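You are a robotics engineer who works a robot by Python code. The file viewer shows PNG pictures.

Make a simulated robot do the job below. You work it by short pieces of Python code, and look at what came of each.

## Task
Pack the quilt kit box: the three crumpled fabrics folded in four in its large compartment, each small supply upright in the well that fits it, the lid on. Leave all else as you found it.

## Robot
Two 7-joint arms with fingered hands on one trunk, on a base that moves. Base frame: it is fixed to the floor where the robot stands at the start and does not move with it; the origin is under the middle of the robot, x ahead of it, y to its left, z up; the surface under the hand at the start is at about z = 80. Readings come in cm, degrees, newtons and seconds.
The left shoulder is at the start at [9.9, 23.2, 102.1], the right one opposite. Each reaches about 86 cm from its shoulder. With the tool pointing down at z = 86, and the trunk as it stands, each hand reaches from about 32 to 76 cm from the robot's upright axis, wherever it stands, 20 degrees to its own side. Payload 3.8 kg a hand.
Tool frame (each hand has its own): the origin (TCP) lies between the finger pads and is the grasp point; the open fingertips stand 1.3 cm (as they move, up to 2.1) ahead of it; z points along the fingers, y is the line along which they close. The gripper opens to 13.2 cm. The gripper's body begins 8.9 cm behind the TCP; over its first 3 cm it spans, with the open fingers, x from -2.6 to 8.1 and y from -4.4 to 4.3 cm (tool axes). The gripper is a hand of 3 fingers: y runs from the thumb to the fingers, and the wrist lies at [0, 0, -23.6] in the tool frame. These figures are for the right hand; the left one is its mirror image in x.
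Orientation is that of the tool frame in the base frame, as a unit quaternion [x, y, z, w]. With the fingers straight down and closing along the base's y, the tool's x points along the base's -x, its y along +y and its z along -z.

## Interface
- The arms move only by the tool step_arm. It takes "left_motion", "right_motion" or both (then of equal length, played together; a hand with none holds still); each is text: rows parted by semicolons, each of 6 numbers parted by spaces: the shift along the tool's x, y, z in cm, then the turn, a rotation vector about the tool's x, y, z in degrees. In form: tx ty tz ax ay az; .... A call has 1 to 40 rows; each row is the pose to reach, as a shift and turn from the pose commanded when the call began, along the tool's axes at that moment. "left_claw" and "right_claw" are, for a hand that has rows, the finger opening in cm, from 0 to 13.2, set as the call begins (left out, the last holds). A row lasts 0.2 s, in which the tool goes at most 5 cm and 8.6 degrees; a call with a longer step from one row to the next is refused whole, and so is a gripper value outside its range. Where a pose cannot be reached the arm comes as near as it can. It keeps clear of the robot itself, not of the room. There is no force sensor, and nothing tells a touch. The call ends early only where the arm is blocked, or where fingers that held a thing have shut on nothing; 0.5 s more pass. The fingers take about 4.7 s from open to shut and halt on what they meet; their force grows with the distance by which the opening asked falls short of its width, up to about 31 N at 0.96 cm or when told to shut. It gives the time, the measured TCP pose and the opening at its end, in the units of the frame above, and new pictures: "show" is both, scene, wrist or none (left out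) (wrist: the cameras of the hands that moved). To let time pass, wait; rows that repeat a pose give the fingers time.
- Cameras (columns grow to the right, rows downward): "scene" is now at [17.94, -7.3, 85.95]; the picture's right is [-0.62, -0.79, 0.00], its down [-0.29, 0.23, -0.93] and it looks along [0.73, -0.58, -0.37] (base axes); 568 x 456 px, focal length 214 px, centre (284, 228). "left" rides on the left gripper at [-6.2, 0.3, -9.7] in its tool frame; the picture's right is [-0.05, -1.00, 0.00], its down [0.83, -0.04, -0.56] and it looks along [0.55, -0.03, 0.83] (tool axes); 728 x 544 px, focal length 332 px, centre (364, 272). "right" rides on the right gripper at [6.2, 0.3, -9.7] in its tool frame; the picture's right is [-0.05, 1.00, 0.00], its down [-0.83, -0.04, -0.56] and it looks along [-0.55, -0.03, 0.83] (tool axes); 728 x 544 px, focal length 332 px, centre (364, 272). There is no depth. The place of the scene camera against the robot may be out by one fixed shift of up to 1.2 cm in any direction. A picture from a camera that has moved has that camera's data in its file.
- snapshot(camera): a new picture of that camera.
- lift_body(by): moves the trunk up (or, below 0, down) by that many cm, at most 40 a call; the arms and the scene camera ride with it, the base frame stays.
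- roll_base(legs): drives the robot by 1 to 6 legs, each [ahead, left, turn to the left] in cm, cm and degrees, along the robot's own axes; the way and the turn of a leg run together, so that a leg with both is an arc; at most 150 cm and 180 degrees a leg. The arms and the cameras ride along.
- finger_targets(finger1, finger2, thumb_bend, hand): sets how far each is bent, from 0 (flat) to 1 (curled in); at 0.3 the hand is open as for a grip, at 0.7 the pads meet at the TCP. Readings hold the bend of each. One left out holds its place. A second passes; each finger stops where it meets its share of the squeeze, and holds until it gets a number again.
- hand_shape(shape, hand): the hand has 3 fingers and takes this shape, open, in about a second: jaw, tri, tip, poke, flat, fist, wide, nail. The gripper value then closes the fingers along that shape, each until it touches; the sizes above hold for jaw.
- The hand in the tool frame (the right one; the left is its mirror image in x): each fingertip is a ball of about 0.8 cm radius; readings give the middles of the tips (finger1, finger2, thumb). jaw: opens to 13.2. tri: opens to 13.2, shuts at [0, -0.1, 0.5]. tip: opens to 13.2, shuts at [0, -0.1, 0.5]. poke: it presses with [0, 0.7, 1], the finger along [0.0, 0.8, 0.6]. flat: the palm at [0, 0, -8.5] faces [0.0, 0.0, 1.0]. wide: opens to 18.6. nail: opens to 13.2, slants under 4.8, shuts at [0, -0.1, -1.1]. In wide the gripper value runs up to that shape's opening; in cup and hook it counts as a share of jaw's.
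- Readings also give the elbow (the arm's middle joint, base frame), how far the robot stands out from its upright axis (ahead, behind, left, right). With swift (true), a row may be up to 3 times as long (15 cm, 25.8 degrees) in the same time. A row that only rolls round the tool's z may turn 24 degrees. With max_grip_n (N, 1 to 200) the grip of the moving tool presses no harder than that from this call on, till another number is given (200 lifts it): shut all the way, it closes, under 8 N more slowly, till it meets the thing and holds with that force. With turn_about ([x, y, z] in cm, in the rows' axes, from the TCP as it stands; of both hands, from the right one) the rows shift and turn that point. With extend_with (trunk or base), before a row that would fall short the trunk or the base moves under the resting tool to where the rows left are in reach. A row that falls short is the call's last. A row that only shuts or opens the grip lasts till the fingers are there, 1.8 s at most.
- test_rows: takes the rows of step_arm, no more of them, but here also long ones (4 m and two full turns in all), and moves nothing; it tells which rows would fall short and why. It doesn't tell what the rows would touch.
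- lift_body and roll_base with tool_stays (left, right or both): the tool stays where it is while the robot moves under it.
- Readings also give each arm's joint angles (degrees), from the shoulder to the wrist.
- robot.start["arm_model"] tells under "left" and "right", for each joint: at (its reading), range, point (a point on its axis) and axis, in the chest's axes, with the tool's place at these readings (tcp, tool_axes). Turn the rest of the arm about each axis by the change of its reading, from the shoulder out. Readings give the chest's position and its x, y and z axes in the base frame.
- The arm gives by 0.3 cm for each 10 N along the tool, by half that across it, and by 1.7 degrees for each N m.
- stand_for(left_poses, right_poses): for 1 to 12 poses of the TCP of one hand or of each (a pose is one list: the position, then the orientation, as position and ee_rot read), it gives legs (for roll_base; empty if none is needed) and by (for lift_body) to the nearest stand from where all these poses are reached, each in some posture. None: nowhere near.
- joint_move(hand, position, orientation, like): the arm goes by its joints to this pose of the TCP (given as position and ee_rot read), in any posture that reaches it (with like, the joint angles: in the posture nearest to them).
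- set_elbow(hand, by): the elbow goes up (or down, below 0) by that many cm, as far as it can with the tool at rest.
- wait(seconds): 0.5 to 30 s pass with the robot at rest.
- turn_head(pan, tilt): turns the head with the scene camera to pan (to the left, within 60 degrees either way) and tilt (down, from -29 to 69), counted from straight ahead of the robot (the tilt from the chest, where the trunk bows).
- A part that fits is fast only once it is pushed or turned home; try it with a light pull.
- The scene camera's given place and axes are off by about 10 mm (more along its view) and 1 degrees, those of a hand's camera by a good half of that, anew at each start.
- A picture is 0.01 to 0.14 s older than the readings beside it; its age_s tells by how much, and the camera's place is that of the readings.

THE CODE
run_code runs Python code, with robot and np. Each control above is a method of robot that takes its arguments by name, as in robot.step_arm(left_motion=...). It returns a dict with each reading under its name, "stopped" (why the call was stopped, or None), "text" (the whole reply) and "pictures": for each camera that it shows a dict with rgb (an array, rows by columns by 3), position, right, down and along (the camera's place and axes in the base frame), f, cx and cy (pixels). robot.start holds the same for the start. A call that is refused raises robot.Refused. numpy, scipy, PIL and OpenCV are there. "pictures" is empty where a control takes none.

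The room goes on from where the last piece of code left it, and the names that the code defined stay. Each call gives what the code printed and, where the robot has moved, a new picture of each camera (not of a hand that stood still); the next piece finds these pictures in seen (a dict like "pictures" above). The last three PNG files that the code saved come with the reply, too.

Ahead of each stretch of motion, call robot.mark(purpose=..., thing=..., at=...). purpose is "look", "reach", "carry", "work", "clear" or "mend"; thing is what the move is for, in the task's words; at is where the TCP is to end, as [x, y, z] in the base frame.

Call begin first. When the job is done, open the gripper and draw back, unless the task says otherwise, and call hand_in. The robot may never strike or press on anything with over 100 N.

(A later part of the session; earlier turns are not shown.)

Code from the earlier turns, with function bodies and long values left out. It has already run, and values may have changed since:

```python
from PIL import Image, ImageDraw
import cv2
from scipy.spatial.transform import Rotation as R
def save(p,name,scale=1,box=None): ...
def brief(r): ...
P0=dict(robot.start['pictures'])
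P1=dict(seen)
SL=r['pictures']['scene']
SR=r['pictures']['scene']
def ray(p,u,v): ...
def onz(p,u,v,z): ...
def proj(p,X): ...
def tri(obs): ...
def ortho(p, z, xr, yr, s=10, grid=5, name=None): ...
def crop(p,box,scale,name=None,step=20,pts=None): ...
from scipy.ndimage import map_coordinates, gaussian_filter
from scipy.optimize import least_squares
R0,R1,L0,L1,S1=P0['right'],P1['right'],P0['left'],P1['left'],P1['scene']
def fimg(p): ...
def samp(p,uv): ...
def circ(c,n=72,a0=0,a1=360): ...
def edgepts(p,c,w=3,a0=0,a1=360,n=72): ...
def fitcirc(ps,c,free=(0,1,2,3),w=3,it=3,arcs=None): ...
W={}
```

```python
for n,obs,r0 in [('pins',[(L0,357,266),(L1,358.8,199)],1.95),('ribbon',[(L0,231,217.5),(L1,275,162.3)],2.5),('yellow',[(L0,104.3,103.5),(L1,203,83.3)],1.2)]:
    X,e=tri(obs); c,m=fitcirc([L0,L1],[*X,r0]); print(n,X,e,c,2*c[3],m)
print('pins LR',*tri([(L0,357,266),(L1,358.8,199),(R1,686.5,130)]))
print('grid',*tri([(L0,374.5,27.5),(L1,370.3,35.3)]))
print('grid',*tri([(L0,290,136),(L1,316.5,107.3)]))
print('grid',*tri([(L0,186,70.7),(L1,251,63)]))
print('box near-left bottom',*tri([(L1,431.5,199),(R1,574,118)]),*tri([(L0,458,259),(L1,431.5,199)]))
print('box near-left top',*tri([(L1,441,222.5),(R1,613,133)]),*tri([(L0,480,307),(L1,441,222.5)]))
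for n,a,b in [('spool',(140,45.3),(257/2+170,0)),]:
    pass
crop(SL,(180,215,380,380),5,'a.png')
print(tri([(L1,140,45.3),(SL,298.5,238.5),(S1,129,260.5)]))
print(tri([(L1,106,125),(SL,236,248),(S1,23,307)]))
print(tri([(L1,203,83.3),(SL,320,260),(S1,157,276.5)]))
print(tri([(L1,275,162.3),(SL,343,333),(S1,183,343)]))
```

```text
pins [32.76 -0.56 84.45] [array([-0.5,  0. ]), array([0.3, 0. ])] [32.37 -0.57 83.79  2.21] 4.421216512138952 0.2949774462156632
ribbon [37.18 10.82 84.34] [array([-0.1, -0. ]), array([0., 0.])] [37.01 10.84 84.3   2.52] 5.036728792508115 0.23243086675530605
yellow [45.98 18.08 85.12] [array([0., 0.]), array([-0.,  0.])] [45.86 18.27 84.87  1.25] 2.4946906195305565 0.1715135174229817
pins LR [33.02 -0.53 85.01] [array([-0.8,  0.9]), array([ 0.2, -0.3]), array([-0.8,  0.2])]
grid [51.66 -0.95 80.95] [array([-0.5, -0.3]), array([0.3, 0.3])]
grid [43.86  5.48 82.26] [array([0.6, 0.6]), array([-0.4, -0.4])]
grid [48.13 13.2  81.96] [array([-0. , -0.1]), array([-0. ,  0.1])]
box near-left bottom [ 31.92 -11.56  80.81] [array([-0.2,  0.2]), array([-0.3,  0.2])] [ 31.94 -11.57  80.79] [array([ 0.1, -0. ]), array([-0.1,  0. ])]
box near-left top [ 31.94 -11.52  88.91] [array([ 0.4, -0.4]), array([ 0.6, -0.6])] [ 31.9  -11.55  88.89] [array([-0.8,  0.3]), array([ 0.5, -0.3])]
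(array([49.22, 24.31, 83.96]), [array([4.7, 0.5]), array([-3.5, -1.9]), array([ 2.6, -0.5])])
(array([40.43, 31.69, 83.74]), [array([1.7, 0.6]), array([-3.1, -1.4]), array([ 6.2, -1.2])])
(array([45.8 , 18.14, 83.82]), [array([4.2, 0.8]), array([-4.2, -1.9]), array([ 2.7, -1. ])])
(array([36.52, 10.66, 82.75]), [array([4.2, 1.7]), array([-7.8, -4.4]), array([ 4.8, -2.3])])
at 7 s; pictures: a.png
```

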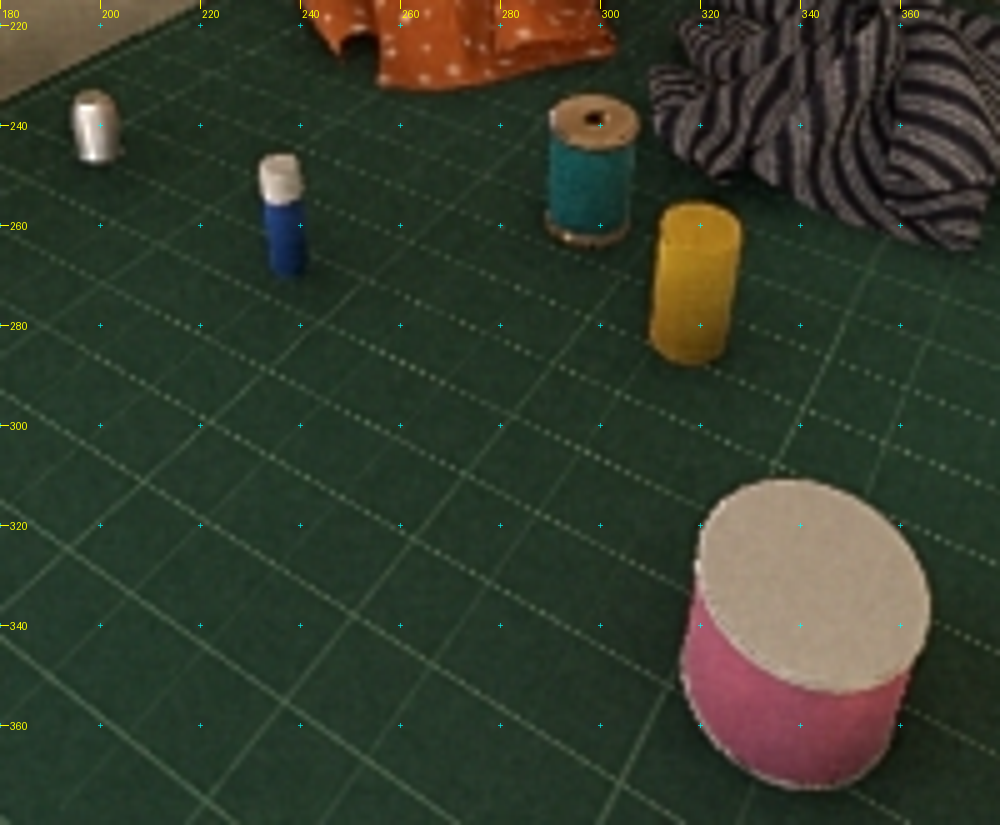

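```python
def tab2w(a,b,z,th):
    c,s=np.cos(th),np.sin(th)
    a,b=np.broadcast_arrays(a,b)
    return np.stack([c*a-s*b,s*a+c*b,np.full(a.shape,z,float)],-1)
def orthoT(p,z,th,ar,br,s=10):
    A,B=np.meshgrid(np.arange(ar[1],ar[0],-1/s),np.arange(br[1],br[0],-1/s),indexing='ij')
    uv=proj(p,tab2w(A,B,z,th)).astype(np.float32)-0.5
    return cv2.remap(p['rgb'],uv[...,0],uv[...,1],cv2.INTER_CUBIC)
from scipy.signal import find_peaks
th=np.radians(3.3)
for nm,p,ar,br in [('L1',L1,(27,52),(-11,47)),('L0',L0,(27,52),(-11,18)),('R1',R1,(27,58),(-75,-58)),('R1b',R1,(64,81),(-30,-10))]:
    im=orthoT(p,80.7,th,ar,br,20); g=im[...,1].astype(float); g=g-gaussian_filter(g,8)
    pa=np.median(g,1); pb=np.median(g,0)
    ia,_=find_peaks(gaussian_filter(pa,1),height=1.5,distance=20); ib,_=find_peaks(gaussian_filter(pb,1),height=1.0,distance=20)
    print(nm,'a',ar[1]-ia/20,'\n  b',br[1]-ib/20, pb[ib])
    if nm=='L1': Image.fromarray(im).save('a.png')
```

```text
L1 a [] 
  b [46.1  43.7  41.05 36.2  33.65 26.   23.6  18.4  11.15  8.6   3.4 ] [9.13 2.98 8.05 1.51 3.56 1.81 1.49 5.04 3.77 3.28 2.6 ]
L0 a [] 
  b [11.   8.5] [2.53 2.78]
R1 a [57.1  54.45 51.95 49.5  46.95 44.5  41.95 39.4  36.95 34.4  31.9  29.45] 
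  b [-58.7  -60.15 -62.3  -64.8  -69.75 -72.2  -74.6 ] [ 1.17 18.58  9.84 19.93  8.29 15.36  1.47]
R1b a [80.2  77.65 75.05 72.6  70.   67.4  64.9 ] 
  b [-11.5  -13.95 -16.65 -19.1  -21.8  -24.25 -26.9  -29.3 ] [11.14  6.43  2.34 12.27  7.76  9.65 12.6   7.89]
at 7 s; pictures: a.png
```

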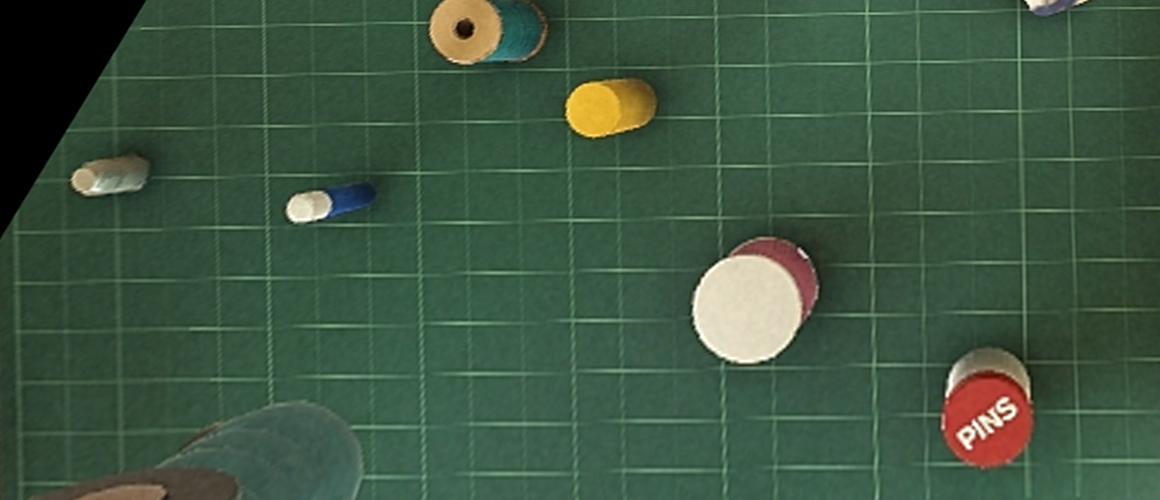

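```python
def corr(p,d):
    # d: rotvec (deg) and shift (cm), in camera axes
    M=np.stack([p['right'],p['down'],p['along']],1).astype(float)
    U,_,Vt=np.linalg.svd(M); M=U@Vt
    q=dict(p); M2=M@R.from_rotvec(np.radians(d[:3])).as_matrix()
    q['right'],q['down'],q['along']=M2[:,0],M2[:,1],M2[:,2]; q['position']=np.array(p['position'])+M@np.array(d[3:6])
    return q
def matmask(p):
    if '_m' not in p:
        im=cv2.GaussianBlur(p['rgb'],(0,0),2.0); h=cv2.cvtColor(im,cv2.COLOR_RGB2HSV).astype(int)
        m=(h[...,0]>52)&(h[...,0]<80)&(h[...,1]>45)&(h[...,2]<150)&(h[...,2]>25)
        m=cv2.morphologyEx(m.astype(np.uint8),cv2.MORPH_OPEN,np.ones((7,7),np.uint8))
        p['_m']=cv2.erode(m,np.ones((7,7),np.uint8))>0
        p['_g']=gaussian_filter(p['rgb'].astype(float).mean(-1),0.7)
    return p['_m']
G=dict(z=80.7,th=np.radians(3.4),a0=41.95,b0=11.1,sa=2.52,sb=2.525)
def gridobs(p,q,G,wcm=0.7,thr=4):
    m=matmask(p); g=p['_g']; out=[]
    for fam in (0,1):
        if fam==0:
            I,T=np.meshgrid(np.arange(-5,16),np.arange(-72,46,0.63),indexing='ij'); A=G['a0']+I*G['sa']; B=T; dn=(1,0)
        else:
            I,T=np.meshgrid(np.arange(-33,15),np.arange(28.5,80,0.63),indexing='ij'); B=G['b0']+I*G['sb']; A=T; dn=(0,1)
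        A=A.ravel();B=B.ravel();I=I.ravel()
        X=tab2w(A,B,G['z'],G['th']); zc=(X-q['position'])@q['along']; uv=proj(q,X)
        ok=(zc>3)&(uv[:,0]>5)&(uv[:,0]<m.shape[1]-5)&(uv[:,1]>5)&(uv[:,1]<m.shape[0]-5)
        ok[ok]=m[uv[ok,1].astype(int),uv[ok,0].astype(int)]
        A,B,I=A[ok],B[ok],I[ok]
        if len(A)==0: continue
        s=np.linspace(-wcm,wcm,41); tt=np.array([-.3,-.15,0,.15,.3])
        AA=A[:,None,None]+s[None,:,None]*dn[0]+tt[None,None,:]*dn[1]; BB=B[:,None,None]+s[None,:,None]*dn[1]+tt[None,None,:]*dn[0]
        uu=proj(q,tab2w(AA,BB,G['z'],G['th']))
        pr=map_coordinates(g,[uu[...,1]-.5,uu[...,0]-.5],order=1,mode='nearest').mean(-1)
        k=pr.argmax(1); ar=np.arange(len(k))
        lo=np.array([max(pr[i,:k[i]+1].min(),pr[i,k[i]:].min()) for i in ar])
        ppc=np.linalg.norm(uu[:,-1,2]-uu[:,0,2],axis=-1)/(2*wcm)
        ok=(pr.max(1)-lo>thr)&(k>2)&(k<38)&(ppc>2.2)
        for i in np.where(ok)[0]: out.append((fam,I[i],*uu[i,k[i],2],ppc[i]))
    return np.array(out).reshape(-1,5)
def gridres(q,G,o):
    d=q['along']+np.outer((o[:,2]-q['cx'])/q['f'],q['right'])+np.outer((o[:,3]-q['cy'])/q['f'],q['down'])
    X=q['position']+d*((G['z']-q['position'][2])/d[:,2])[:,None]
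    c,s=np.cos(G['th']),np.sin(G['th']); a=c*X[:,0]+s*X[:,1]; b=-s*X[:,0]+c*X[:,1]
    return np.where(o[:,0]==0,a-G['a0']-o[:,1]*G['sa'],b-G['b0']-o[:,1]*G['sb'])*o[:,4]
def fitview(p,G,d0=np.zeros(6),ws=(1.0,0.7,0.5,0.4),sig=(0.7,0.7)):
    d=np.array(d0,float)
    for w in ws:
        o=gridobs(p,corr(p,d),G,w)
        if len(o)<20: return d,o,None
        sol=least_squares(lambda v:np.concatenate([gridres(corr(p,v),G,o)*0.5,(v[:3]-d0[:3])/sig[0],(v[3:]-d0[3:])/sig[1]]),d,loss='soft_l1',f_scale=0.3); d=sol.x
    return d,o,float(np.median(abs(gridres(corr(p,d),G,o))))
views={'L0':L0,'L1':L1,'R0':R0,'R1':R1,'S1':S1,'SL':SL,'SR':SR}
D={}
for n,p in views.items():
    d,o,m=fitview(p,G); D[n]=d; print(n,d,len(o),m)
```

```text
L0 [ 0.38 -0.69  0.89  0.03 -0.12 -0.38] 894 0.23646944538027226
L1 [ 0.29 -0.7   0.86  0.12 -0.17 -0.24] 1339 0.22822389141146382
R0 [ 0.14 -0.71 -0.31  1.18  0.23 -0.04] 406 0.05674700751157678
R1 [ 0.15 -0.83 -0.27  1.15  0.16  0.05] 1017 0.1534284807944836
S1 [ 0.11  0.51 -0.57 -0.7  -0.47 -0.6 ] 633 0.2079989605509286
SL [ 0.23  0.7  -0.62 -1.67 -0.67 -0.27] 769 0.1601928602971513
SR [ 0.35  0.59 -0.6   0.24 -0.37 -0.48] 307 0.12695448087387962
at 7 s; pictures: none, as the robot has not moved
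```

```python
MT={'L':np.zeros(6),'R':np.zeros(6),'S':np.zeros(6)}
def bundle(names,G,D,MT,verbose=True):
    O={n:gridobs(views[n],corr(views[n],D[n]),G,0.4) for n in names}
    O={n:o[np.random.RandomState(0).permutation(len(o))[:300]] for n,o in O.items()}
    keys=['z','th','a0','b0','sa','sb']
    x0=np.concatenate([[G[k] for k in keys],MT['L'],MT['R'],MT['S']]+[D[n]-MT[n[0]] for n in names])
    def unpack(x):
        g=dict(zip(keys,x[:6])); mt={'L':x[6:12],'R':x[12:18],'S':x[18:24]}
        return g,mt,{n:x[24+6*i:30+6*i] for i,n in enumerate(names)}
    def res(x):
        g,mt,dv=unpack(x); out=[]
        for n in names:
            r_=gridres(corr(views[n],mt[n[0]]+dv[n]),g,O[n]); out.append(np.sign(r_)*np.sqrt(2*0.09*(np.sqrt(1+r_**2/0.09)-1))*1.5)
            out.append(dv[n]/(np.array([.2]*3+[.2]*3) if n[0]!='S' else np.array([.2]*3+[.7]*3)))
        out+= [mt['L']/np.array([.5]*3+[.4]*3),mt['R']/np.array([.5]*3+[.4]*3),mt['S']/np.array([.8]*3+[.8]*3),[(g['sa']-g['sb'])/0.01]]
        return np.concatenate(out)
    sol=least_squares(res,x0,x_scale='jac'); g,mt,dv=unpack(sol.x)
    cov=np.linalg.inv(sol.jac.T@sol.jac); sd=np.sqrt(np.diag(cov))
    if verbose:
        print({k:round(float(v),4) for k,v in g.items()},'th deg',np.degrees(g['th']),'sd',sd[:6])
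        for i,k in enumerate(mt): print(k,mt[k],'sd',sd[6+6*i:12+6*i])
        for n in names: print(n,dv[n],np.median(abs(gridres(corr(views[n],mt[n[0]]+dv[n]),g,O[n]))).round(2))
    return g,{n:mt[n[0]]+dv[n] for n in names},mt
G,D,MT=bundle(list(views),G,D,MT)
C={n:corr(views[n],D[n]) for n in views}
for n,obs,r0 in [('pins',[('L0',357,266),('L1',358.8,199),('R1',686.5,130)],1.95),('ribbon',[('L0',231,217.5),('L1',275,162.3),('SL',343,332),('S1',183,343)],2.5),('yellow',[('L0',104.3,103.5),('L1',203,83.3),('SL',320,260),('S1',157,276.5)],1.2),('spool',[('L1',140,45.3),('SL',298.7,239),('S1',129,260.5)],1.6),('blue',[('L1',105.5,125),('SL',236,247.5),('S1',23,306)],.65),('thimble',[('L1',18,113.5),('SL',198.5,234.5)],.6)]:
    X,e=tri([(C[a],u,v) for a,u,v in obs]); c,m=fitcirc([C[a] for a,u,v in obs],[*X,r0],w=2); print(n,X,e,c,2*c[3],m)
for n in W:
    c,m=fitcirc([C['R0'],C['R1']],W[n]+[0,0.9,0,0],w=5,it=4); print('well',n,c,2*c[3],m)
```

```text
{'z': 80.7608, 'th': 0.0688, 'a0': 41.6553, 'b0': 10.0546, 'sa': 2.5052, 'sb': 2.507} th deg 3.940462737191969 sd [0.41 0.01 0.3  0.39 0.02 0.02]
L [ 0.26 -0.33  0.4   0.47 -0.02 -0.  ] sd [0.16 0.21 0.27 0.31 0.3  0.3 ]
R [ 0.1  -0.43 -0.68  0.61  0.24  0.28] sd [0.14 0.21 0.27 0.32 0.3  0.29]
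S [ 0.29  0.14 -0.87 -0.05 -0.27 -0.39] sd [0.13 0.28 0.19 0.42 0.43 0.42]
L0 [ 0.06 -0.03  0.02  0.02  0.04 -0.1 ] 0.22
L1 [-0.02 -0.03  0.04  0.09 -0.05  0.1 ] 0.19
R0 [ 0.02  0.02 -0.08  0.09  0.12 -0.06] 0.08
R1 [-0.   -0.09 -0.03  0.06 -0.06  0.13] 0.14
S1 [-0.12 -0.05  0.    0.09 -0.03 -0.27] 0.18
SL [ 0.03  0.06 -0.04 -1.    0.05 -0.36] 0.15
SR [ 0.1  -0.   -0.01  0.87 -0.22  0.33] 0.13
pins [33.08 -0.84 84.68] [array([-0.5,  0.3]), array([-0.1,  0.4]), array([-1.1,  0.6])] [33.06 -0.87 84.52  2.12] 4.244086908226948 0.36138117822683674
ribbon [36.68 10.94 82.36] [array([ 3.8, -1.1]), array([-0.1,  2.3]), array([-4.9, -2.4]), array([ 3.7, -2.7])] [36.74 11.01 82.34  2.54] 5.082892556743999 0.6715054234248832
yellow [46.11 18.55 83.55] [array([3.8, 0.2]), array([-2.6,  1.1]), array([-1.3,  0. ]), array([ 2.6, -1.2])] [46.15 18.3  83.56  1.31] 2.6117576706109347 0.3411616361767282
spool [49.54 24.8  83.58] [array([-2.5,  1.5]), array([-0.7,  0.1]), array([ 3.3, -0.3])] [49.52 24.59 83.67  1.83] 3.6631305647473242 0.4096819689899548
blue [40.57 32.52 83.23] [array([-4.5,  2.9]), array([0.2, 0.9]), array([ 6.8, -0.9])] [40.73 32.91 83.09  0.68] 1.3611613854245503 0.33728514193511255
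thimble [41.23 44.7  81.18] [array([-3.1,  1.4]), array([1.5, 1.1])] [41.21 44.56 80.91  0.58] 1.169360900306202 0.21276108508423341
well thimble [ 39.77 -46.2   81.39   1.08] 2.1551921214391596 0.27859819503429484
well yellow [ 42.44 -51.93  80.65   1.45] 2.89291617549673 0.2321172486716701
well spool [ 44.46 -44.84  84.65   1.67] 3.3396107009473064 0.22246858395613073
well pins [ 47.42 -50.02  84.7    2.1 ] 4.196656209965175 0.2615368586294604
well ribbon [ 52.31 -44.69  84.69   2.54] 5.077404560127159 0.2621505630675358
well blue [ 53.7  -49.8   84.73   0.72] 1.4424785122957728 0.023978008514528713
at 7 s; pictures: none, as the robot has not moved
```

```python
for n,obs,r0 in [('pins',[('L0',357,266),('L1',358.8,199),('R1',686.5,130)],1.95),('ribbon',[('L0',231,217.5),('L1',275,162.3)],2.5),('yellow',[('L0',104.3,103.5),('L1',203,83.3)],1.2)]:
    X,e=tri([(C[a],u,v) for a,u,v in obs]); c,m=fitcirc([C[a] for a,u,v in obs],[*X,r0],w=2); print(n,X,e,c,2*c[3],m)
    print('   S1',proj(C['S1'],X),proj(S1,X),'SL',proj(C['SL'],X),proj(SL,X))
for n,obs in [('nl bottom',[('L0',458,259),('L1',431.5,199),('R1',574,118)]),('nl top',[('L0',480,307),('L1',441,222.5),('R1',613,133)])]:
    X,e=tri([(C[a],u,v) for a,u,v in obs]); print(n,X,e,'S1',proj(C['S1'],X),proj(S1,X),'SR',proj(C['SR'],X),proj(SR,X))
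crop(S1,(130,200,480,456),3.4,'a.png')
crop(SR,(140,160,440,410),3.8,'b.png')
```

```text
pins [33.08 -0.84 84.68] [array([-0.5,  0.3]), array([-0.1,  0.4]), array([-1.1,  0.6])] [33.06 -0.87 84.52  2.12] 4.244086908226948 0.36138117822683674
   S1 [289.98 363.27] [293.05 363.57] SL [467.03 425.39] [465.18 427.06]
ribbon [37.72 10.27 84.87] [array([0.1, 0.1]), array([-0.1, -0.1])] [37.55 10.32 84.81  2.48] 4.951429676286994 0.20600439022780226
   S1 [191.56 318.26] [191.24 318.68] SL [349.88 312.6 ] [344.8  310.85]
yellow [46.45 17.3  85.75] [array([0., 0.]), array([-0., -0.])] [46.34 17.48 85.5   1.22] 2.448125314016659 0.16592472876335956
   S1 [165.23 262.46] [163.97 262.25] SL [327.91 251.03] [323.37 248.19]
nl bottom [ 32.04 -11.84  80.72] [array([-0.1, -0.1]), array([-0.3,  0.5]), array([-0.6,  0.6])] S1 [398.68 397.53] [405.54 397.16] SR [239.7  372.23] [250.06 366.66]
nl top [ 32.05 -11.82  88.9 ] [array([-0.7, -0.1]), array([0.4, 0. ]), array([0. , 0.1])] S1 [426.44 349.7 ] [434.76 347.73] SR [231.39 323.26] [242.52 317.19]
at 7 s; pictures: a.png, b.png
```

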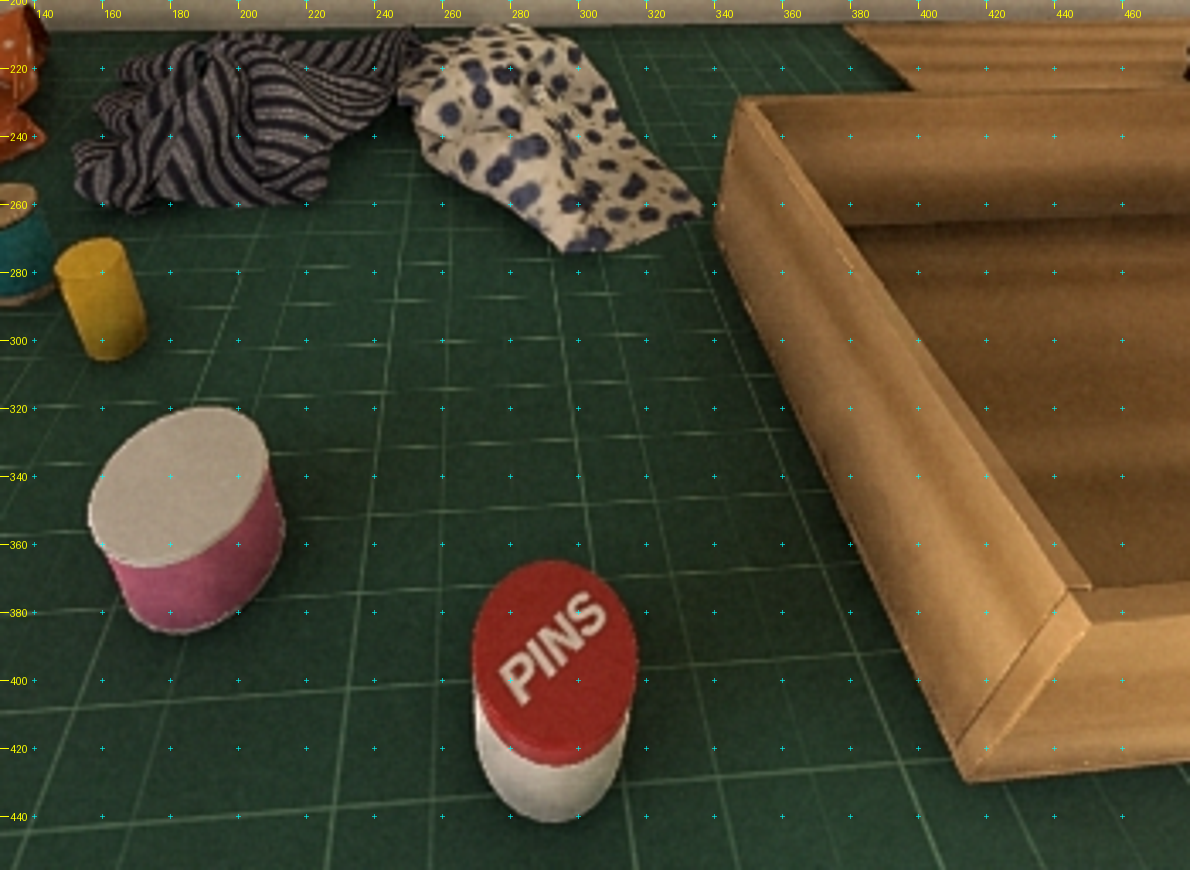

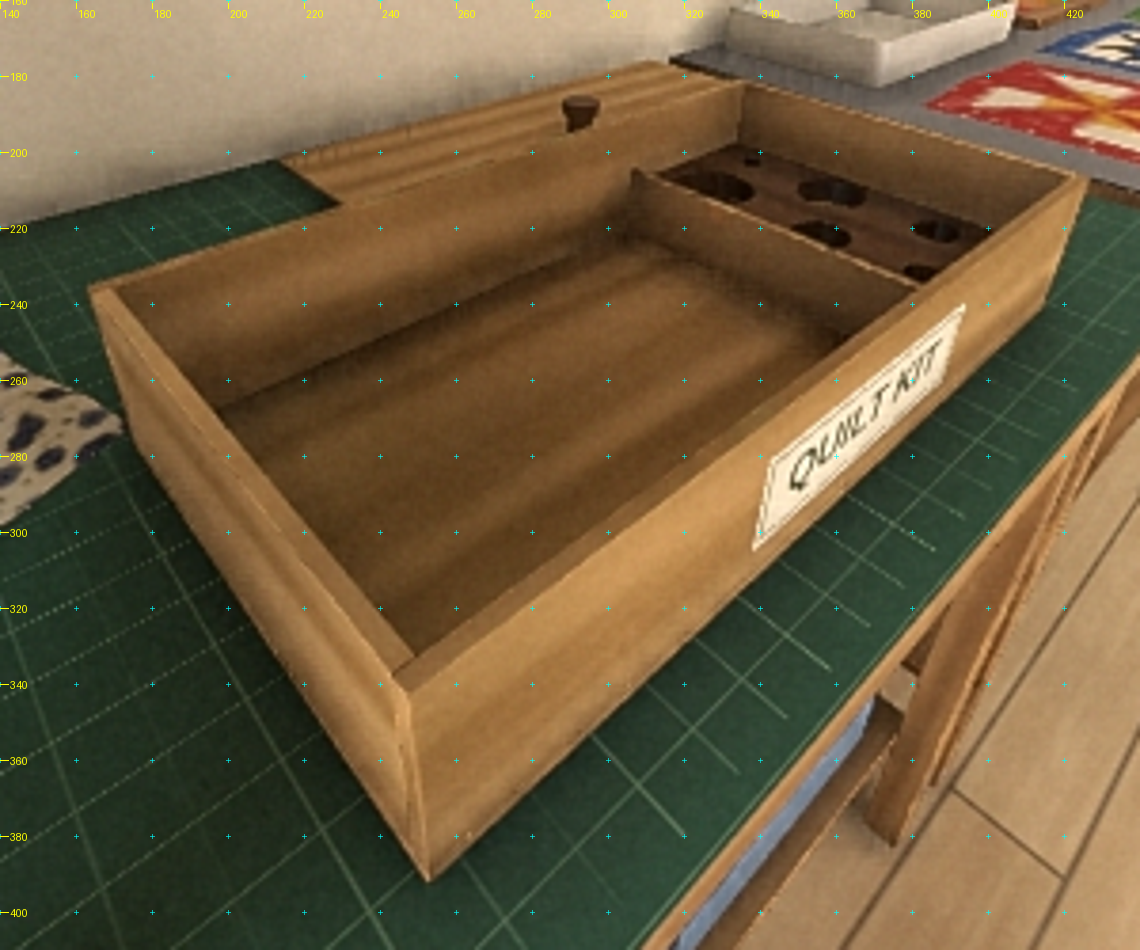

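```python
def pnp(p,pts,d0=np.zeros(6),sig=(1.0,2.0)):
    X=np.array([a for a,b in pts]);U=np.array([b for a,b in pts])
    sol=least_squares(lambda d:np.concatenate([(proj(corr(p,d),X)-U).ravel()/2,(d[:3]-d0[:3])/sig[0],(d[3:]-d0[3:])/sig[1]]),d0)
    return sol.x,proj(corr(p,sol.x),X)-U
pins=[33.08,-.84,84.68];rib=[37.6,10.3,84.8];yel=[46.35,17.5,85.4];nlb=[32.04,-11.84,80.72];nlt=[32.05,-11.82,88.9]
nrt=tri([(C['R0'],129.5,260.5),(C['R1'],220.8,180.3)])[0]; frt=tri([(C['R0'],238.5,428.3),(C['R1'],276,318.3)])[0]; print(nrt,frt)
d0=np.array([.29,.14,-.87,0,0,0])
for n,pts in [('S1',[(pins,(293,391)),(rib,(183,342)),(yel,(157,276.5)),(nlb,(414,430)),(nlt,(449.5,383))]),('SL',[(rib,(342,331)),(yel,(320,260))]),('SR',[(nlb,(252.5,392)),(nlt,(247.5,342)),(nrt,(426,206.5)),(frt,(336,182.5))])]:
    d,e=pnp(views[n],pts,d0,(0.3,2)); print(n,d,e.ravel(),corr(views[n],d)['position']-views[n]['position'])
    d,o,m=fitview(views[n],G,d,ws=(0.8,0.6,0.4)); D[n]=d; print('  ',d,len(o),m,corr(views[n],d)['position']-views[n]['position'])
```

```text
[ 35.52 -54.55  88.76] [ 56.85 -52.12  88.91]
S1 [ 0.34  0.14 -0.81 -0.17 -1.41  1.46] [ 0.03  2.11  0.72 -1.84 -0.4  -0.21 -0.21 -0.54 -0.16 -0.07] [1.97 0.17 0.5 ]
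   [ 0.22  0.12 -0.86 -0.14 -1.51  1.49] 637 0.21888325908566303 [2.05 0.14 0.57]
SL [ 0.3   0.14 -0.88  0.39 -1.22  1.41] [ 0.17 -0.48 -0.18  0.5 ] [1.72 0.73 0.36]
   [ 0.33  0.2  -0.91  0.23 -1.3   1.09] 865 0.15745244414589626 [1.43 0.72 0.58]
SR [ 0.35  0.16 -0.85 -0.84 -1.42  1.41] [ 0.43 -0.82 -0.52  0.51  0.2   0.53  0.05 -0.59] [ 2.04 -0.52  0.53]
   [ 0.37  0.17 -0.9  -0.84 -1.45  1.51] 448 0.11661628948679645 [ 2.12 -0.59  0.5 ]
at 7 s; pictures: none, as the robot has not moved
```

```python
def camM(p): return np.stack([p['right'],p['down'],p['along']],1).astype(float)
def prior(p,k,mt):
    d=np.array(mt[k][:6],float)
    if k=='S': d[3:]+=camM(p).T@mt['S'][6:9]
    return d
def bundle(names,G,D,MT,verbose=True,extra=None,npts=250):
    O={n:gridobs(views[n],corr(views[n],D[n]),G,0.4) for n in names}
    O={n:o[np.random.RandomState(0).permutation(len(o))[:npts]] for n,o in O.items()}
    keys=['z','th','a0','b0','sa','sb']
    x0=np.concatenate([[G[k] for k in keys],MT['L'],MT['R'],MT['S']]+[D[n]-prior(views[n],n[0],MT) for n in names])
    def unpack(x):
        g=dict(zip(keys,x[:6])); mt={'L':x[6:12],'R':x[12:18],'S':x[18:27]}
        return g,mt,{n:x[27+6*i:33+6*i] for i,n in enumerate(names)}
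    def res(x):
        g,mt,dv=unpack(x); out=[]
        for n in names:
            r_=gridres(corr(views[n],prior(views[n],n[0],mt)+dv[n]),g,O[n]); out.append(np.sign(r_)*np.sqrt(2*0.09*(np.sqrt(1+r_**2/0.09)-1))*1.5)
            out.append(dv[n]/(np.array([.2]*3+[.2]*3) if n[0]!='S' else np.array([.15]*3+[.15]*3)))
        out+= [mt['L']/np.array([.5]*3+[.4]*3),mt['R']/np.array([.5]*3+[.4]*3),mt['S']/np.array([.8]*3+[.7,.7,1.2]+[.6]*3),[(g['sa']-g['sb'])/0.01]]
        if extra: out+=extra(g,mt)
        return np.concatenate(out)
    sol=least_squares(res,x0,x_scale='jac'); g,mt,dv=unpack(sol.x)
    cov=np.linalg.inv(sol.jac.T@sol.jac); sd=np.sqrt(np.diag(cov))
    if verbose:
        print({k:round(float(v),4) for k,v in g.items()},'th deg',np.degrees(g['th']),'sd',sd[:6])
        for i,k in enumerate(mt): print(k,mt[k],'sd',sd[6+6*i:12+6*i])
        for n in names: print(n,dv[n],np.median(abs(gridres(corr(views[n],prior(views[n],n[0],mt)+dv[n]),g,O[n]))).round(2))
    return g,{n:prior(views[n],n[0],mt)+dv[n] for n in names},mt
MT['S']=np.array([.3,.15,-.88,-.2,-1.2,1.2,0.3,0,0])
G,D,MT=bundle(list(views),G,D,MT)
C={n:corr(views[n],D[n]) for n in views}
SUP={}
for n,obs,r0 in [('pins',[('L0',357,266),('L1',358.8,199),('R1',686.5,130),('S1',293,391)],1.95),('ribbon',[('L0',231,217.5),('L1',275,162.3),('SL',342,331),('S1',183,342)],2.5),('yellow',[('L0',104.3,103.5),('L1',203,83.3),('SL',320,260),('S1',157,276.5)],1.2),('spool',[('L1',140,45.3),('SL',298.7,239),('S1',129,260.5)],1.6),('blue',[('L1',105.5,125),('SL',236,247.5),('S1',23,306)],.65),('thimble',[('L1',18,113.5),('SL',198.5,234.5)],.6)]:
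    X,e=tri([(C[a],u,v) for a,u,v in obs]); c,m=fitcirc([C[a] for a,u,v in obs],[*X,r0],w=2); SUP[n]=c; print(n,X,e,c,2*c[3],m)
for n,a,b,r0 in [('thimble',(274.3,260),(307.3,189.7),1.05),('yellow',(224.3,283.8),(272,206.7),1.35),('spool',(293.5,312.7),(318,230),1.75),('pins',(248,336),(285.3,249.3),2.1),('ribbon',(306,367),(325,276),2.6),('blue',(263.3,376.8),(293.3,284.7),0.75)]:
    X,e=tri([(C['R0'],*a),(C['R1'],*b)]); c,m=fitcirc([C['R0'],C['R1']],[*X,r0],w=2); W[n]=c; print('well',n,c,2*c[3],m)
```

```text
{'z': 80.4439, 'th': 0.0704, 'a0': 41.3499, 'b0': 10.2588, 'sa': 2.5243, 'sb': 2.5266} th deg 4.034297087147822 sd [0.42 0.01 0.3  0.39 0.02 0.02]
L [ 0.29 -0.29  0.34  0.32  0.17  0.14] sd [0.16 0.21 0.27 0.3  0.3  0.3 ]
R [ 0.1  -0.38 -0.75  0.45 -0.05  0.1 ] sd [0.14 0.21 0.26 0.32 0.3  0.29]
S [ 0.31  0.08 -0.92 -0.56 -0.68  0.96  0.37 -0.26  0.31] sd [0.11 0.27 0.17 0.18 0.44 0.32]
L0 [ 0.03 -0.03  0.04  0.    0.01 -0.04] 0.24
L1 [ 0.02 -0.02  0.02  0.08  0.03  0.08] 0.25
R0 [ 0.01  0.03 -0.09  0.07  0.03 -0.02] 0.06
R1 [ 0.01 -0.09 -0.03  0.05 -0.04  0.05] 0.17
S1 [-0.04 -0.02  0.02  0.03 -0.02  0.02] 0.2
SL [ 0.01  0.01 -0.02 -0.03 -0.02 -0.04] 0.15
SR [ 0.04  0.01 -0.02 -0.02  0.01  0.04] 0.11
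pins [32.77 -0.73 84.49] [array([-0.3,  0.3]), array([0.1, 0.3]), array([-0.9,  1.3]), array([-0.2,  1.3])] [32.76 -0.75 84.56  2.17] 4.338794276151456 0.36957520292083845
ribbon [37.25 10.59 84.29] [array([ 0.4, -0.1]), array([-0.2,  0.2]), array([-0.3, -0.1]), array([ 0.3, -0.2])] [37.19 10.54 84.52  2.51] 5.029167159887738 0.23048329163857392
yellow [46.1  17.8  85.13] [array([ 0.4, -0.1]), array([-0.6, -0. ]), array([0.4, 0.6]), array([-0.5, -0.4])] [46.03 17.79 85.19  1.24] 2.4735456739666306 0.18705414250313726
spool [49.44 23.81 85.1 ] [array([ 0.1, -0.2]), array([0.2, 0. ]), array([-0.4,  0.1])] [49.41 23.79 85.12  1.64] 3.2883196539347836 0.2907207339437826
blue [40.94 30.91 84.93] [array([-1. ,  0.3]), array([0.6, 0.5]), array([-0.2, -0.1])] [40.86 31.02 84.94  0.62] 1.246606490290956 0.2744166062962963
thimble [41.44 42.58 83.11] [array([-0.1,  0. ]), array([0., 0.])] [41.3  42.57 83.17  0.57] 1.1444354257478861 0.12170693631036901
well thimble [ 38.28 -45.72  84.45   1.03] 2.065067296379393 0.20381329385462268
well yellow [ 40.53 -50.83  84.4    1.33] 2.659490887856562 0.1110713756934211
well spool [ 44.25 -45.04  84.36   1.68] 3.3675409884354766 0.23248416391404597
well pins [ 47.25 -50.26  84.39   2.12] 4.234023842411895 0.25832624917009683
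well ribbon [ 52.16 -44.87  84.4    2.56] 5.1190336857994145 0.27333731707980613
well blue [ 53.58 -50.02  84.43   0.73] 1.4565271389650707 0.21694123116828767
at 7 s; pictures: none, as the robot has not moved
```

```python
AM=robot.start['arm_model']
def fk(hand,q,full=False):
    m=AM[hand]; T=np.eye(4); pts=[]
    for i in range(7):
        a=np.array(m['axis'][i]);p=np.array(m['point'][i]); pts.append(T[:3,:3]@p+T[:3,3])
        Rm=R.from_rotvec(a/np.linalg.norm(a)*np.radians(q[i]-m['at'][i])).as_matrix(); E=np.eye(4);E[:3,:3]=Rm;E[:3,3]=p-Rm@p; T=T@E
    P=T[:3,:3]@np.array(m['tcp'])+T[:3,3]; M=T[:3,:3]@np.array(m['tool_axes']).T
    return (P,M,np.array(pts)) if full else (P,M)
def ik(hand,P,M,chest,q0,wq=0.02):
    cp,cM=chest; Pc=cM.T@(np.array(P)-cp); Mc=cM.T@M; rg=np.array(AM[hand]['range'])
    def res(q):
        p,m=fk(hand,q); return np.concatenate([p-Pc,np.degrees(R.from_matrix(m@Mc.T).as_rotvec())*0.5,(q-q0)*wq*0.1])
    s=least_squares(res,np.clip(q0,rg[:,0]+3.1,rg[:,1]-3.1),bounds=(rg[:,0]+3,rg[:,1]-3))
    pts=fk(hand,s.x,True)[2]@cM.T+cp
    return s.x,np.linalg.norm(s.fun[:6]),pts
DOWN=R.from_quat([0,1,0,0])
def ori(yaw=0,lean=0,ldir=None):
    # fingers down, turned by yaw about vertical; lean: fingers tip toward azimuth ldir (default yaw)
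    if ldir is None: ldir=yaw
    ax=np.array([np.sin(np.radians(ldir)),-np.cos(np.radians(ldir)),0])
    return R.from_rotvec(ax*np.radians(lean))*R.from_euler('z',yaw,degrees=True)*DOWN
def pose(P,o): return [float(v) for v in P]+[float(v) for v in o.as_quat()]
print(ori(0,20).apply([0,0,1]))
picks=[pose([*SUP[n][:2],SUP[n][2]],ori(y)) for n,y in [('pins',0),('ribbon',20),('yellow',30),('spool',30),('blue',45),('thimble',45)]]
puts=[pose([*W[n][:2],87],ori(y)) for n,y in [('pins',-86),('ribbon',4),('yellow',-86),('spool',-86),('blue',-86),('thimble',4)]]
for k in (3,4,5,6):
    print(k,robot.stand_for(right_poses=picks[:k]+puts[:k]))
def backx(p,u,v,x,hand):
    o=np.array([6.2,0.3,-9.7]); d=np.array([-.55,-.03,.83])+np.array([-.05,1,0])*(u-364)/332.4+np.array([-.83,-.04,-.56])*(v-272)/332.4
    return o+d*(x-o[0])/d[0]
for x in (2.0,2.2,2.4): print(x,backx(R0,617,243,x,0),backx(R0,661,323,x,0),backx(R0,127,289,x-1.2,0),backx(R0,98,370,x-1.2,0))
for n,c in W.items():
    # floor of wells
    pass
for n in ('ribbon','pins','spool'):
    for z in (81.0,81.5,82):
        c,m=fitcirc([C['R0']],[W[n][0],W[n][1],z,W[n][3]],free=(2,),w=3,arcs=[(-50,50)]); print(n,z,c,m)
```

```text
[ 0.34  0.   -0.94]
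3 {'stopped': None, 'text': 'legs: [[7.5, 7.5, 0.0], [0.0, 0.0, 15.0]]\nby: 0.0', 'legs': [[7.5, 7.5, 0.0], [0.0, 0.0, 15.0]], 'by': 0.0, 'pictures': {}}
4 {'stopped': None, 'text': 'legs: [[7.5, 7.5, 0.0], [0.0, 0.0, 15.0]]\nby: 0.0', 'legs': [[7.5, 7.5, 0.0], [0.0, 0.0, 15.0]], 'by': 0.0, 'pictures': {}}
5 {'stopped': None, 'text': 'legs: [[7.5, 7.5, 0.0], [0.0, 0.0, 15.0]]\nby: 0.0', 'legs': [[7.5, 7.5, 0.0], [0.0, 0.0, 15.0]], 'by': 0.0, 'pictures': {}}
6 {'stopped': None, 'text': 'legs: None\nby: None', 'legs': None, 'by': None, 'pictures': {}}
2.0 [ 2.    6.28 -2.54] [ 2.    5.29 -5.37] [ 0.8  -6.93 -1.93] [ 0.8  -5.72 -4.94]
2.2 [ 2.2   6.   -2.88] [ 2.2   5.05 -5.58] [ 1.   -6.66 -2.22] [ 1.   -5.5  -5.12]
2.4 [ 2.4   5.71 -3.22] [ 2.4   4.81 -5.78] [ 1.2  -6.39 -2.5 ] [ 1.2  -5.28 -5.29]
ribbon 81.0 [ 52.16 -44.87  81.05   2.56] 0.7309632886169977
ribbon 81.5 [ 52.16 -44.87  82.09   2.56] 0.45433766623203986
ribbon 82 [ 52.16 -44.87  82.21   2.56] 0.9842091482045792
pins 81.0 [ 47.25 -50.26  80.48   2.12] 0.8196807319850266
pins 81.5 [ 47.25 -50.26  82.12   2.12] 0.5132936374374814
pins 82 [ 47.25 -50.26  82.2    2.12] 0.5070041969728656
spool 81.0 [ 44.25 -45.04  80.71   1.68] 1.2145676144729944
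spool 81.5 [ 44.25 -45.04  81.63   1.68] 0.34460160182795446
spool 82 [ 44.25 -45.04  82.25   1.68] 0.5803595219421495
at 7 s; pictures: scene
```

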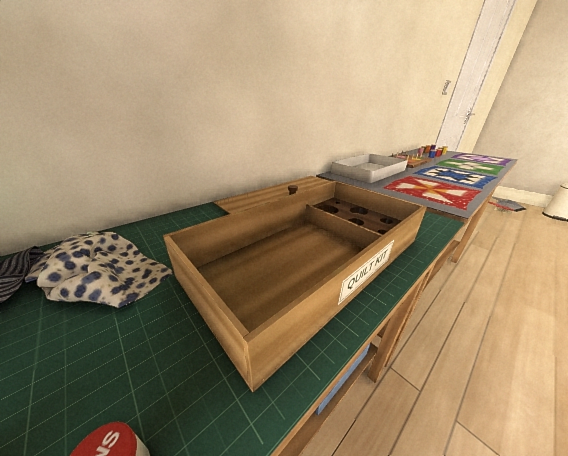

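```python
def chest_at(z,bx,by,hd):
    t=(118.27-z)/(118.27-100.65); x=-1.7+t*7.12; pit=7.2+t*25
    Rb=R.from_euler('z',hd,degrees=True)
    return Rb.apply([x,0,z])+[bx,by,0],(Rb*R.from_euler('y',pit,degrees=True)).as_matrix()
qR=np.array([-24.3,113.1,60.1,112.8,121.2,-103.5,-52.5])
def ikbest(hand,P,o,ch,seeds):
    out=[ik(hand,P,o.as_matrix(),ch,np.array(s,float)) for s in seeds]
    return min(out,key=lambda a:a[1])
seeds=[qR,[30,80,60,60,120,-90,0],[90,45,60,50,100,-90,0]]
for cz,bx,by,hd in [(118,2,13,4),(109,2,13,4),(102,2,13,4),(109,3,15,4),(105,3,12,10)]:
    ch=chest_at(cz,bx,by,hd); print(cz,bx,by,hd)
    for n,y,l in [('pins',0,0),('spool',45,0),('thimble',50,0),('thimble',50,15)]:
        q,e,pts=ikbest('right',[*SUP[n][:2],SUP[n][2]-.7],ori(y,l),ch,seeds); print('  pick',n,l,q.round(),round(e,1),pts[3].round())
    for n,y in [('ribbon',4),('blue',-86),('thimble',4)]:
        q,e,pts=ikbest('right',[*W[n][:2],86],ori(y),ch,seeds); print('  put',n,q.round(),round(e,1),pts[3].round())
```

```text
118 2 13 4
  pick pins 0 [  38.   43.  -41.  131.   58. -112.  -12.] 0.0 [ 24. -28.  98.]
  pick spool 0 [ 73.   5. -50.  62.  53. -98. -71.] 0.0 [ 34.  -2. 105.]
  pick thimble 0 [ 99. -20. -90.  28.  98. -72. -69.] 2.6 [ 28.  13. 114.]
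  pick thimble 15 [ 77. -18. -56.  47.  43. -79. -63.] 0.0 [ 28.   9. 106.]
  put ribbon [  42.   62.   -8.   52.   57.  -97. -107.] 0.0 [ 24. -36. 108.]
  put blue [ 64.  57.  -4.  12.  38. -87. -40.] 0.0 [ 31. -31. 114.]
  put thimble [  0.  79.   5.  87.  79. -87. -94.] 0.0 [  9. -43. 112.]
109 2 13 4
  pick pins 0 [-63. 144.  82. 137.  91. -68.   4.] 0.4 [ 31. -29. 118.]
  pick spool 0 [  90.   12.  -46.   78.   61. -111.  -60.] 0.0 [40. -3. 99.]
  pick thimble 0 [108. -20. -49.  33.  59. -95. -66.] 0.0 [ 31.  15. 105.]
  pick thimble 15 [ 96.  -9. -55.  66.  50. -92. -52.] 0.0 [ 35.   9. 100.]
  put ribbon [  45.   75.    3.   67.   66. -107. -101.] 0.0 [ 24. -39. 102.]
  put blue [  57.   71.    4.   47.   52. -107.  -27.] 0.0 [ 28. -37. 103.]
  put thimble [-34.  93.  46.  93.  97. -83. -94.] 0.0 [  9. -43. 113.]
102 2 13 4
  pick pins 0 [-43. 138.  89. 141. 107. -77.   5.] 0.3 [ 33. -30. 114.]
  pick spool 0 [ 109.   21.  -51.   85.   77. -112.  -49.] 0.0 [45. -4. 98.]
  pick thimble 0 [ 118.  -16.  -40.   46.   53. -108.  -59.] 0.0 [34. 15. 98.]
  pick thimble 15 [ 111.   -6.  -51.   73.   54. -102.  -46.] 0.0 [38. 10. 95.]
  put ribbon [  47.   87.   10.   72.   76. -112.  -98.] 0.0 [ 25. -40.  99.]
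  put blue [  61.   84.    3.   54.   66. -112.  -22.] 0.0 [ 28. -39. 100.]
  put thimble [ -30.   85.   69.   96.   95. -100.  -94.] 0.0 [  9. -43. 104.]
109 3 15 4
  pick pins 0 [-47. 144.  64. 140.  94. -59.   3.] 0.0 [ 31. -27. 123.]
  pick spool 0 [  88.   16.  -46.   84.   63. -112.  -57.] 0.0 [41. -3. 98.]
  pick thimble 0 [ 100.  -16.  -47.   48.   53. -102.  -61.] 0.0 [ 33.  14. 102.]
  pick thimble 15 [ 94.  -5. -57.  74.  51. -94. -48.] 0.0 [37.  9. 99.]
  put ribbon [  43.   76.    4.   65.   66. -107. -104.] 0.0 [ 24. -37. 102.]
  put blue [  57.   72.    5.   43.   51. -106.  -31.] 0.0 [ 29. -35. 103.]
  put thimble [-34.  91.  47.  91.  97. -84. -97.] 0.0 [  9. -41. 112.]
105 3 12 10
  pick pins 0 [-57. 138.  90. 141. 101. -76.   9.] 2.1 [ 37. -29. 115.]
  pick spool 0 [  99.   24.  -49.   90.   73. -112.  -46.] 0.0 [46. -4. 98.]
  pick thimble 0 [ 108.  -12.  -43.   52.   54. -107.  -55.] 0.0 [36. 14. 99.]
  pick thimble 15 [ 102.   -2.  -52.   76.   52. -100.  -43.] 0.0 [40.  9. 96.]
  put ribbon [  22.   81.   31.   78.   73. -112.  -96.] 0.0 [ 24. -41.  99.]
  put blue [  33.   81.   26.   62.   64. -112.  -20.] 0.0 [ 27. -40. 100.]
  put thimble [-38.  76.  68. 101.  92. -97. -93.] 0.0 [  9. -43. 106.]
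at 7 s; pictures: none, as the robot has not moved
```

```python
robot.mark(purpose='look',thing='the wall and door frame on the left',at=[44,-0.7,119])
r=robot.turn_head(pan=60,tilt=25); SD=r['pictures']['scene']
def cal(p,k,fit=True,show=True):
    d=prior(p,k,MT)
    if fit:
        d2,o,m=fitview(p,G,d,ws=(0.9,0.6,0.4),sig=(0.25,0.3))
        if show: print('cal',k,'dev',d2-d,'n',len(o),'res',m if m is None else round(m,2))
        d=d2
    q=corr(p,d); q['_d']=d; q['_raw']=p
    return q
cSD=cal(SD,'S')
crop(SD,(0,0,568,456),2,'a.png',step=40)
ortho(cSD,G['z'],(10,85),(10,75),10,name='b.png')
```

```text
cal S dev [-0.03  0.    0.07 -0.03 -0.05 -0.11] n 639 res 0.14
at 9 s; pictures: scene, a.png, b.png
```

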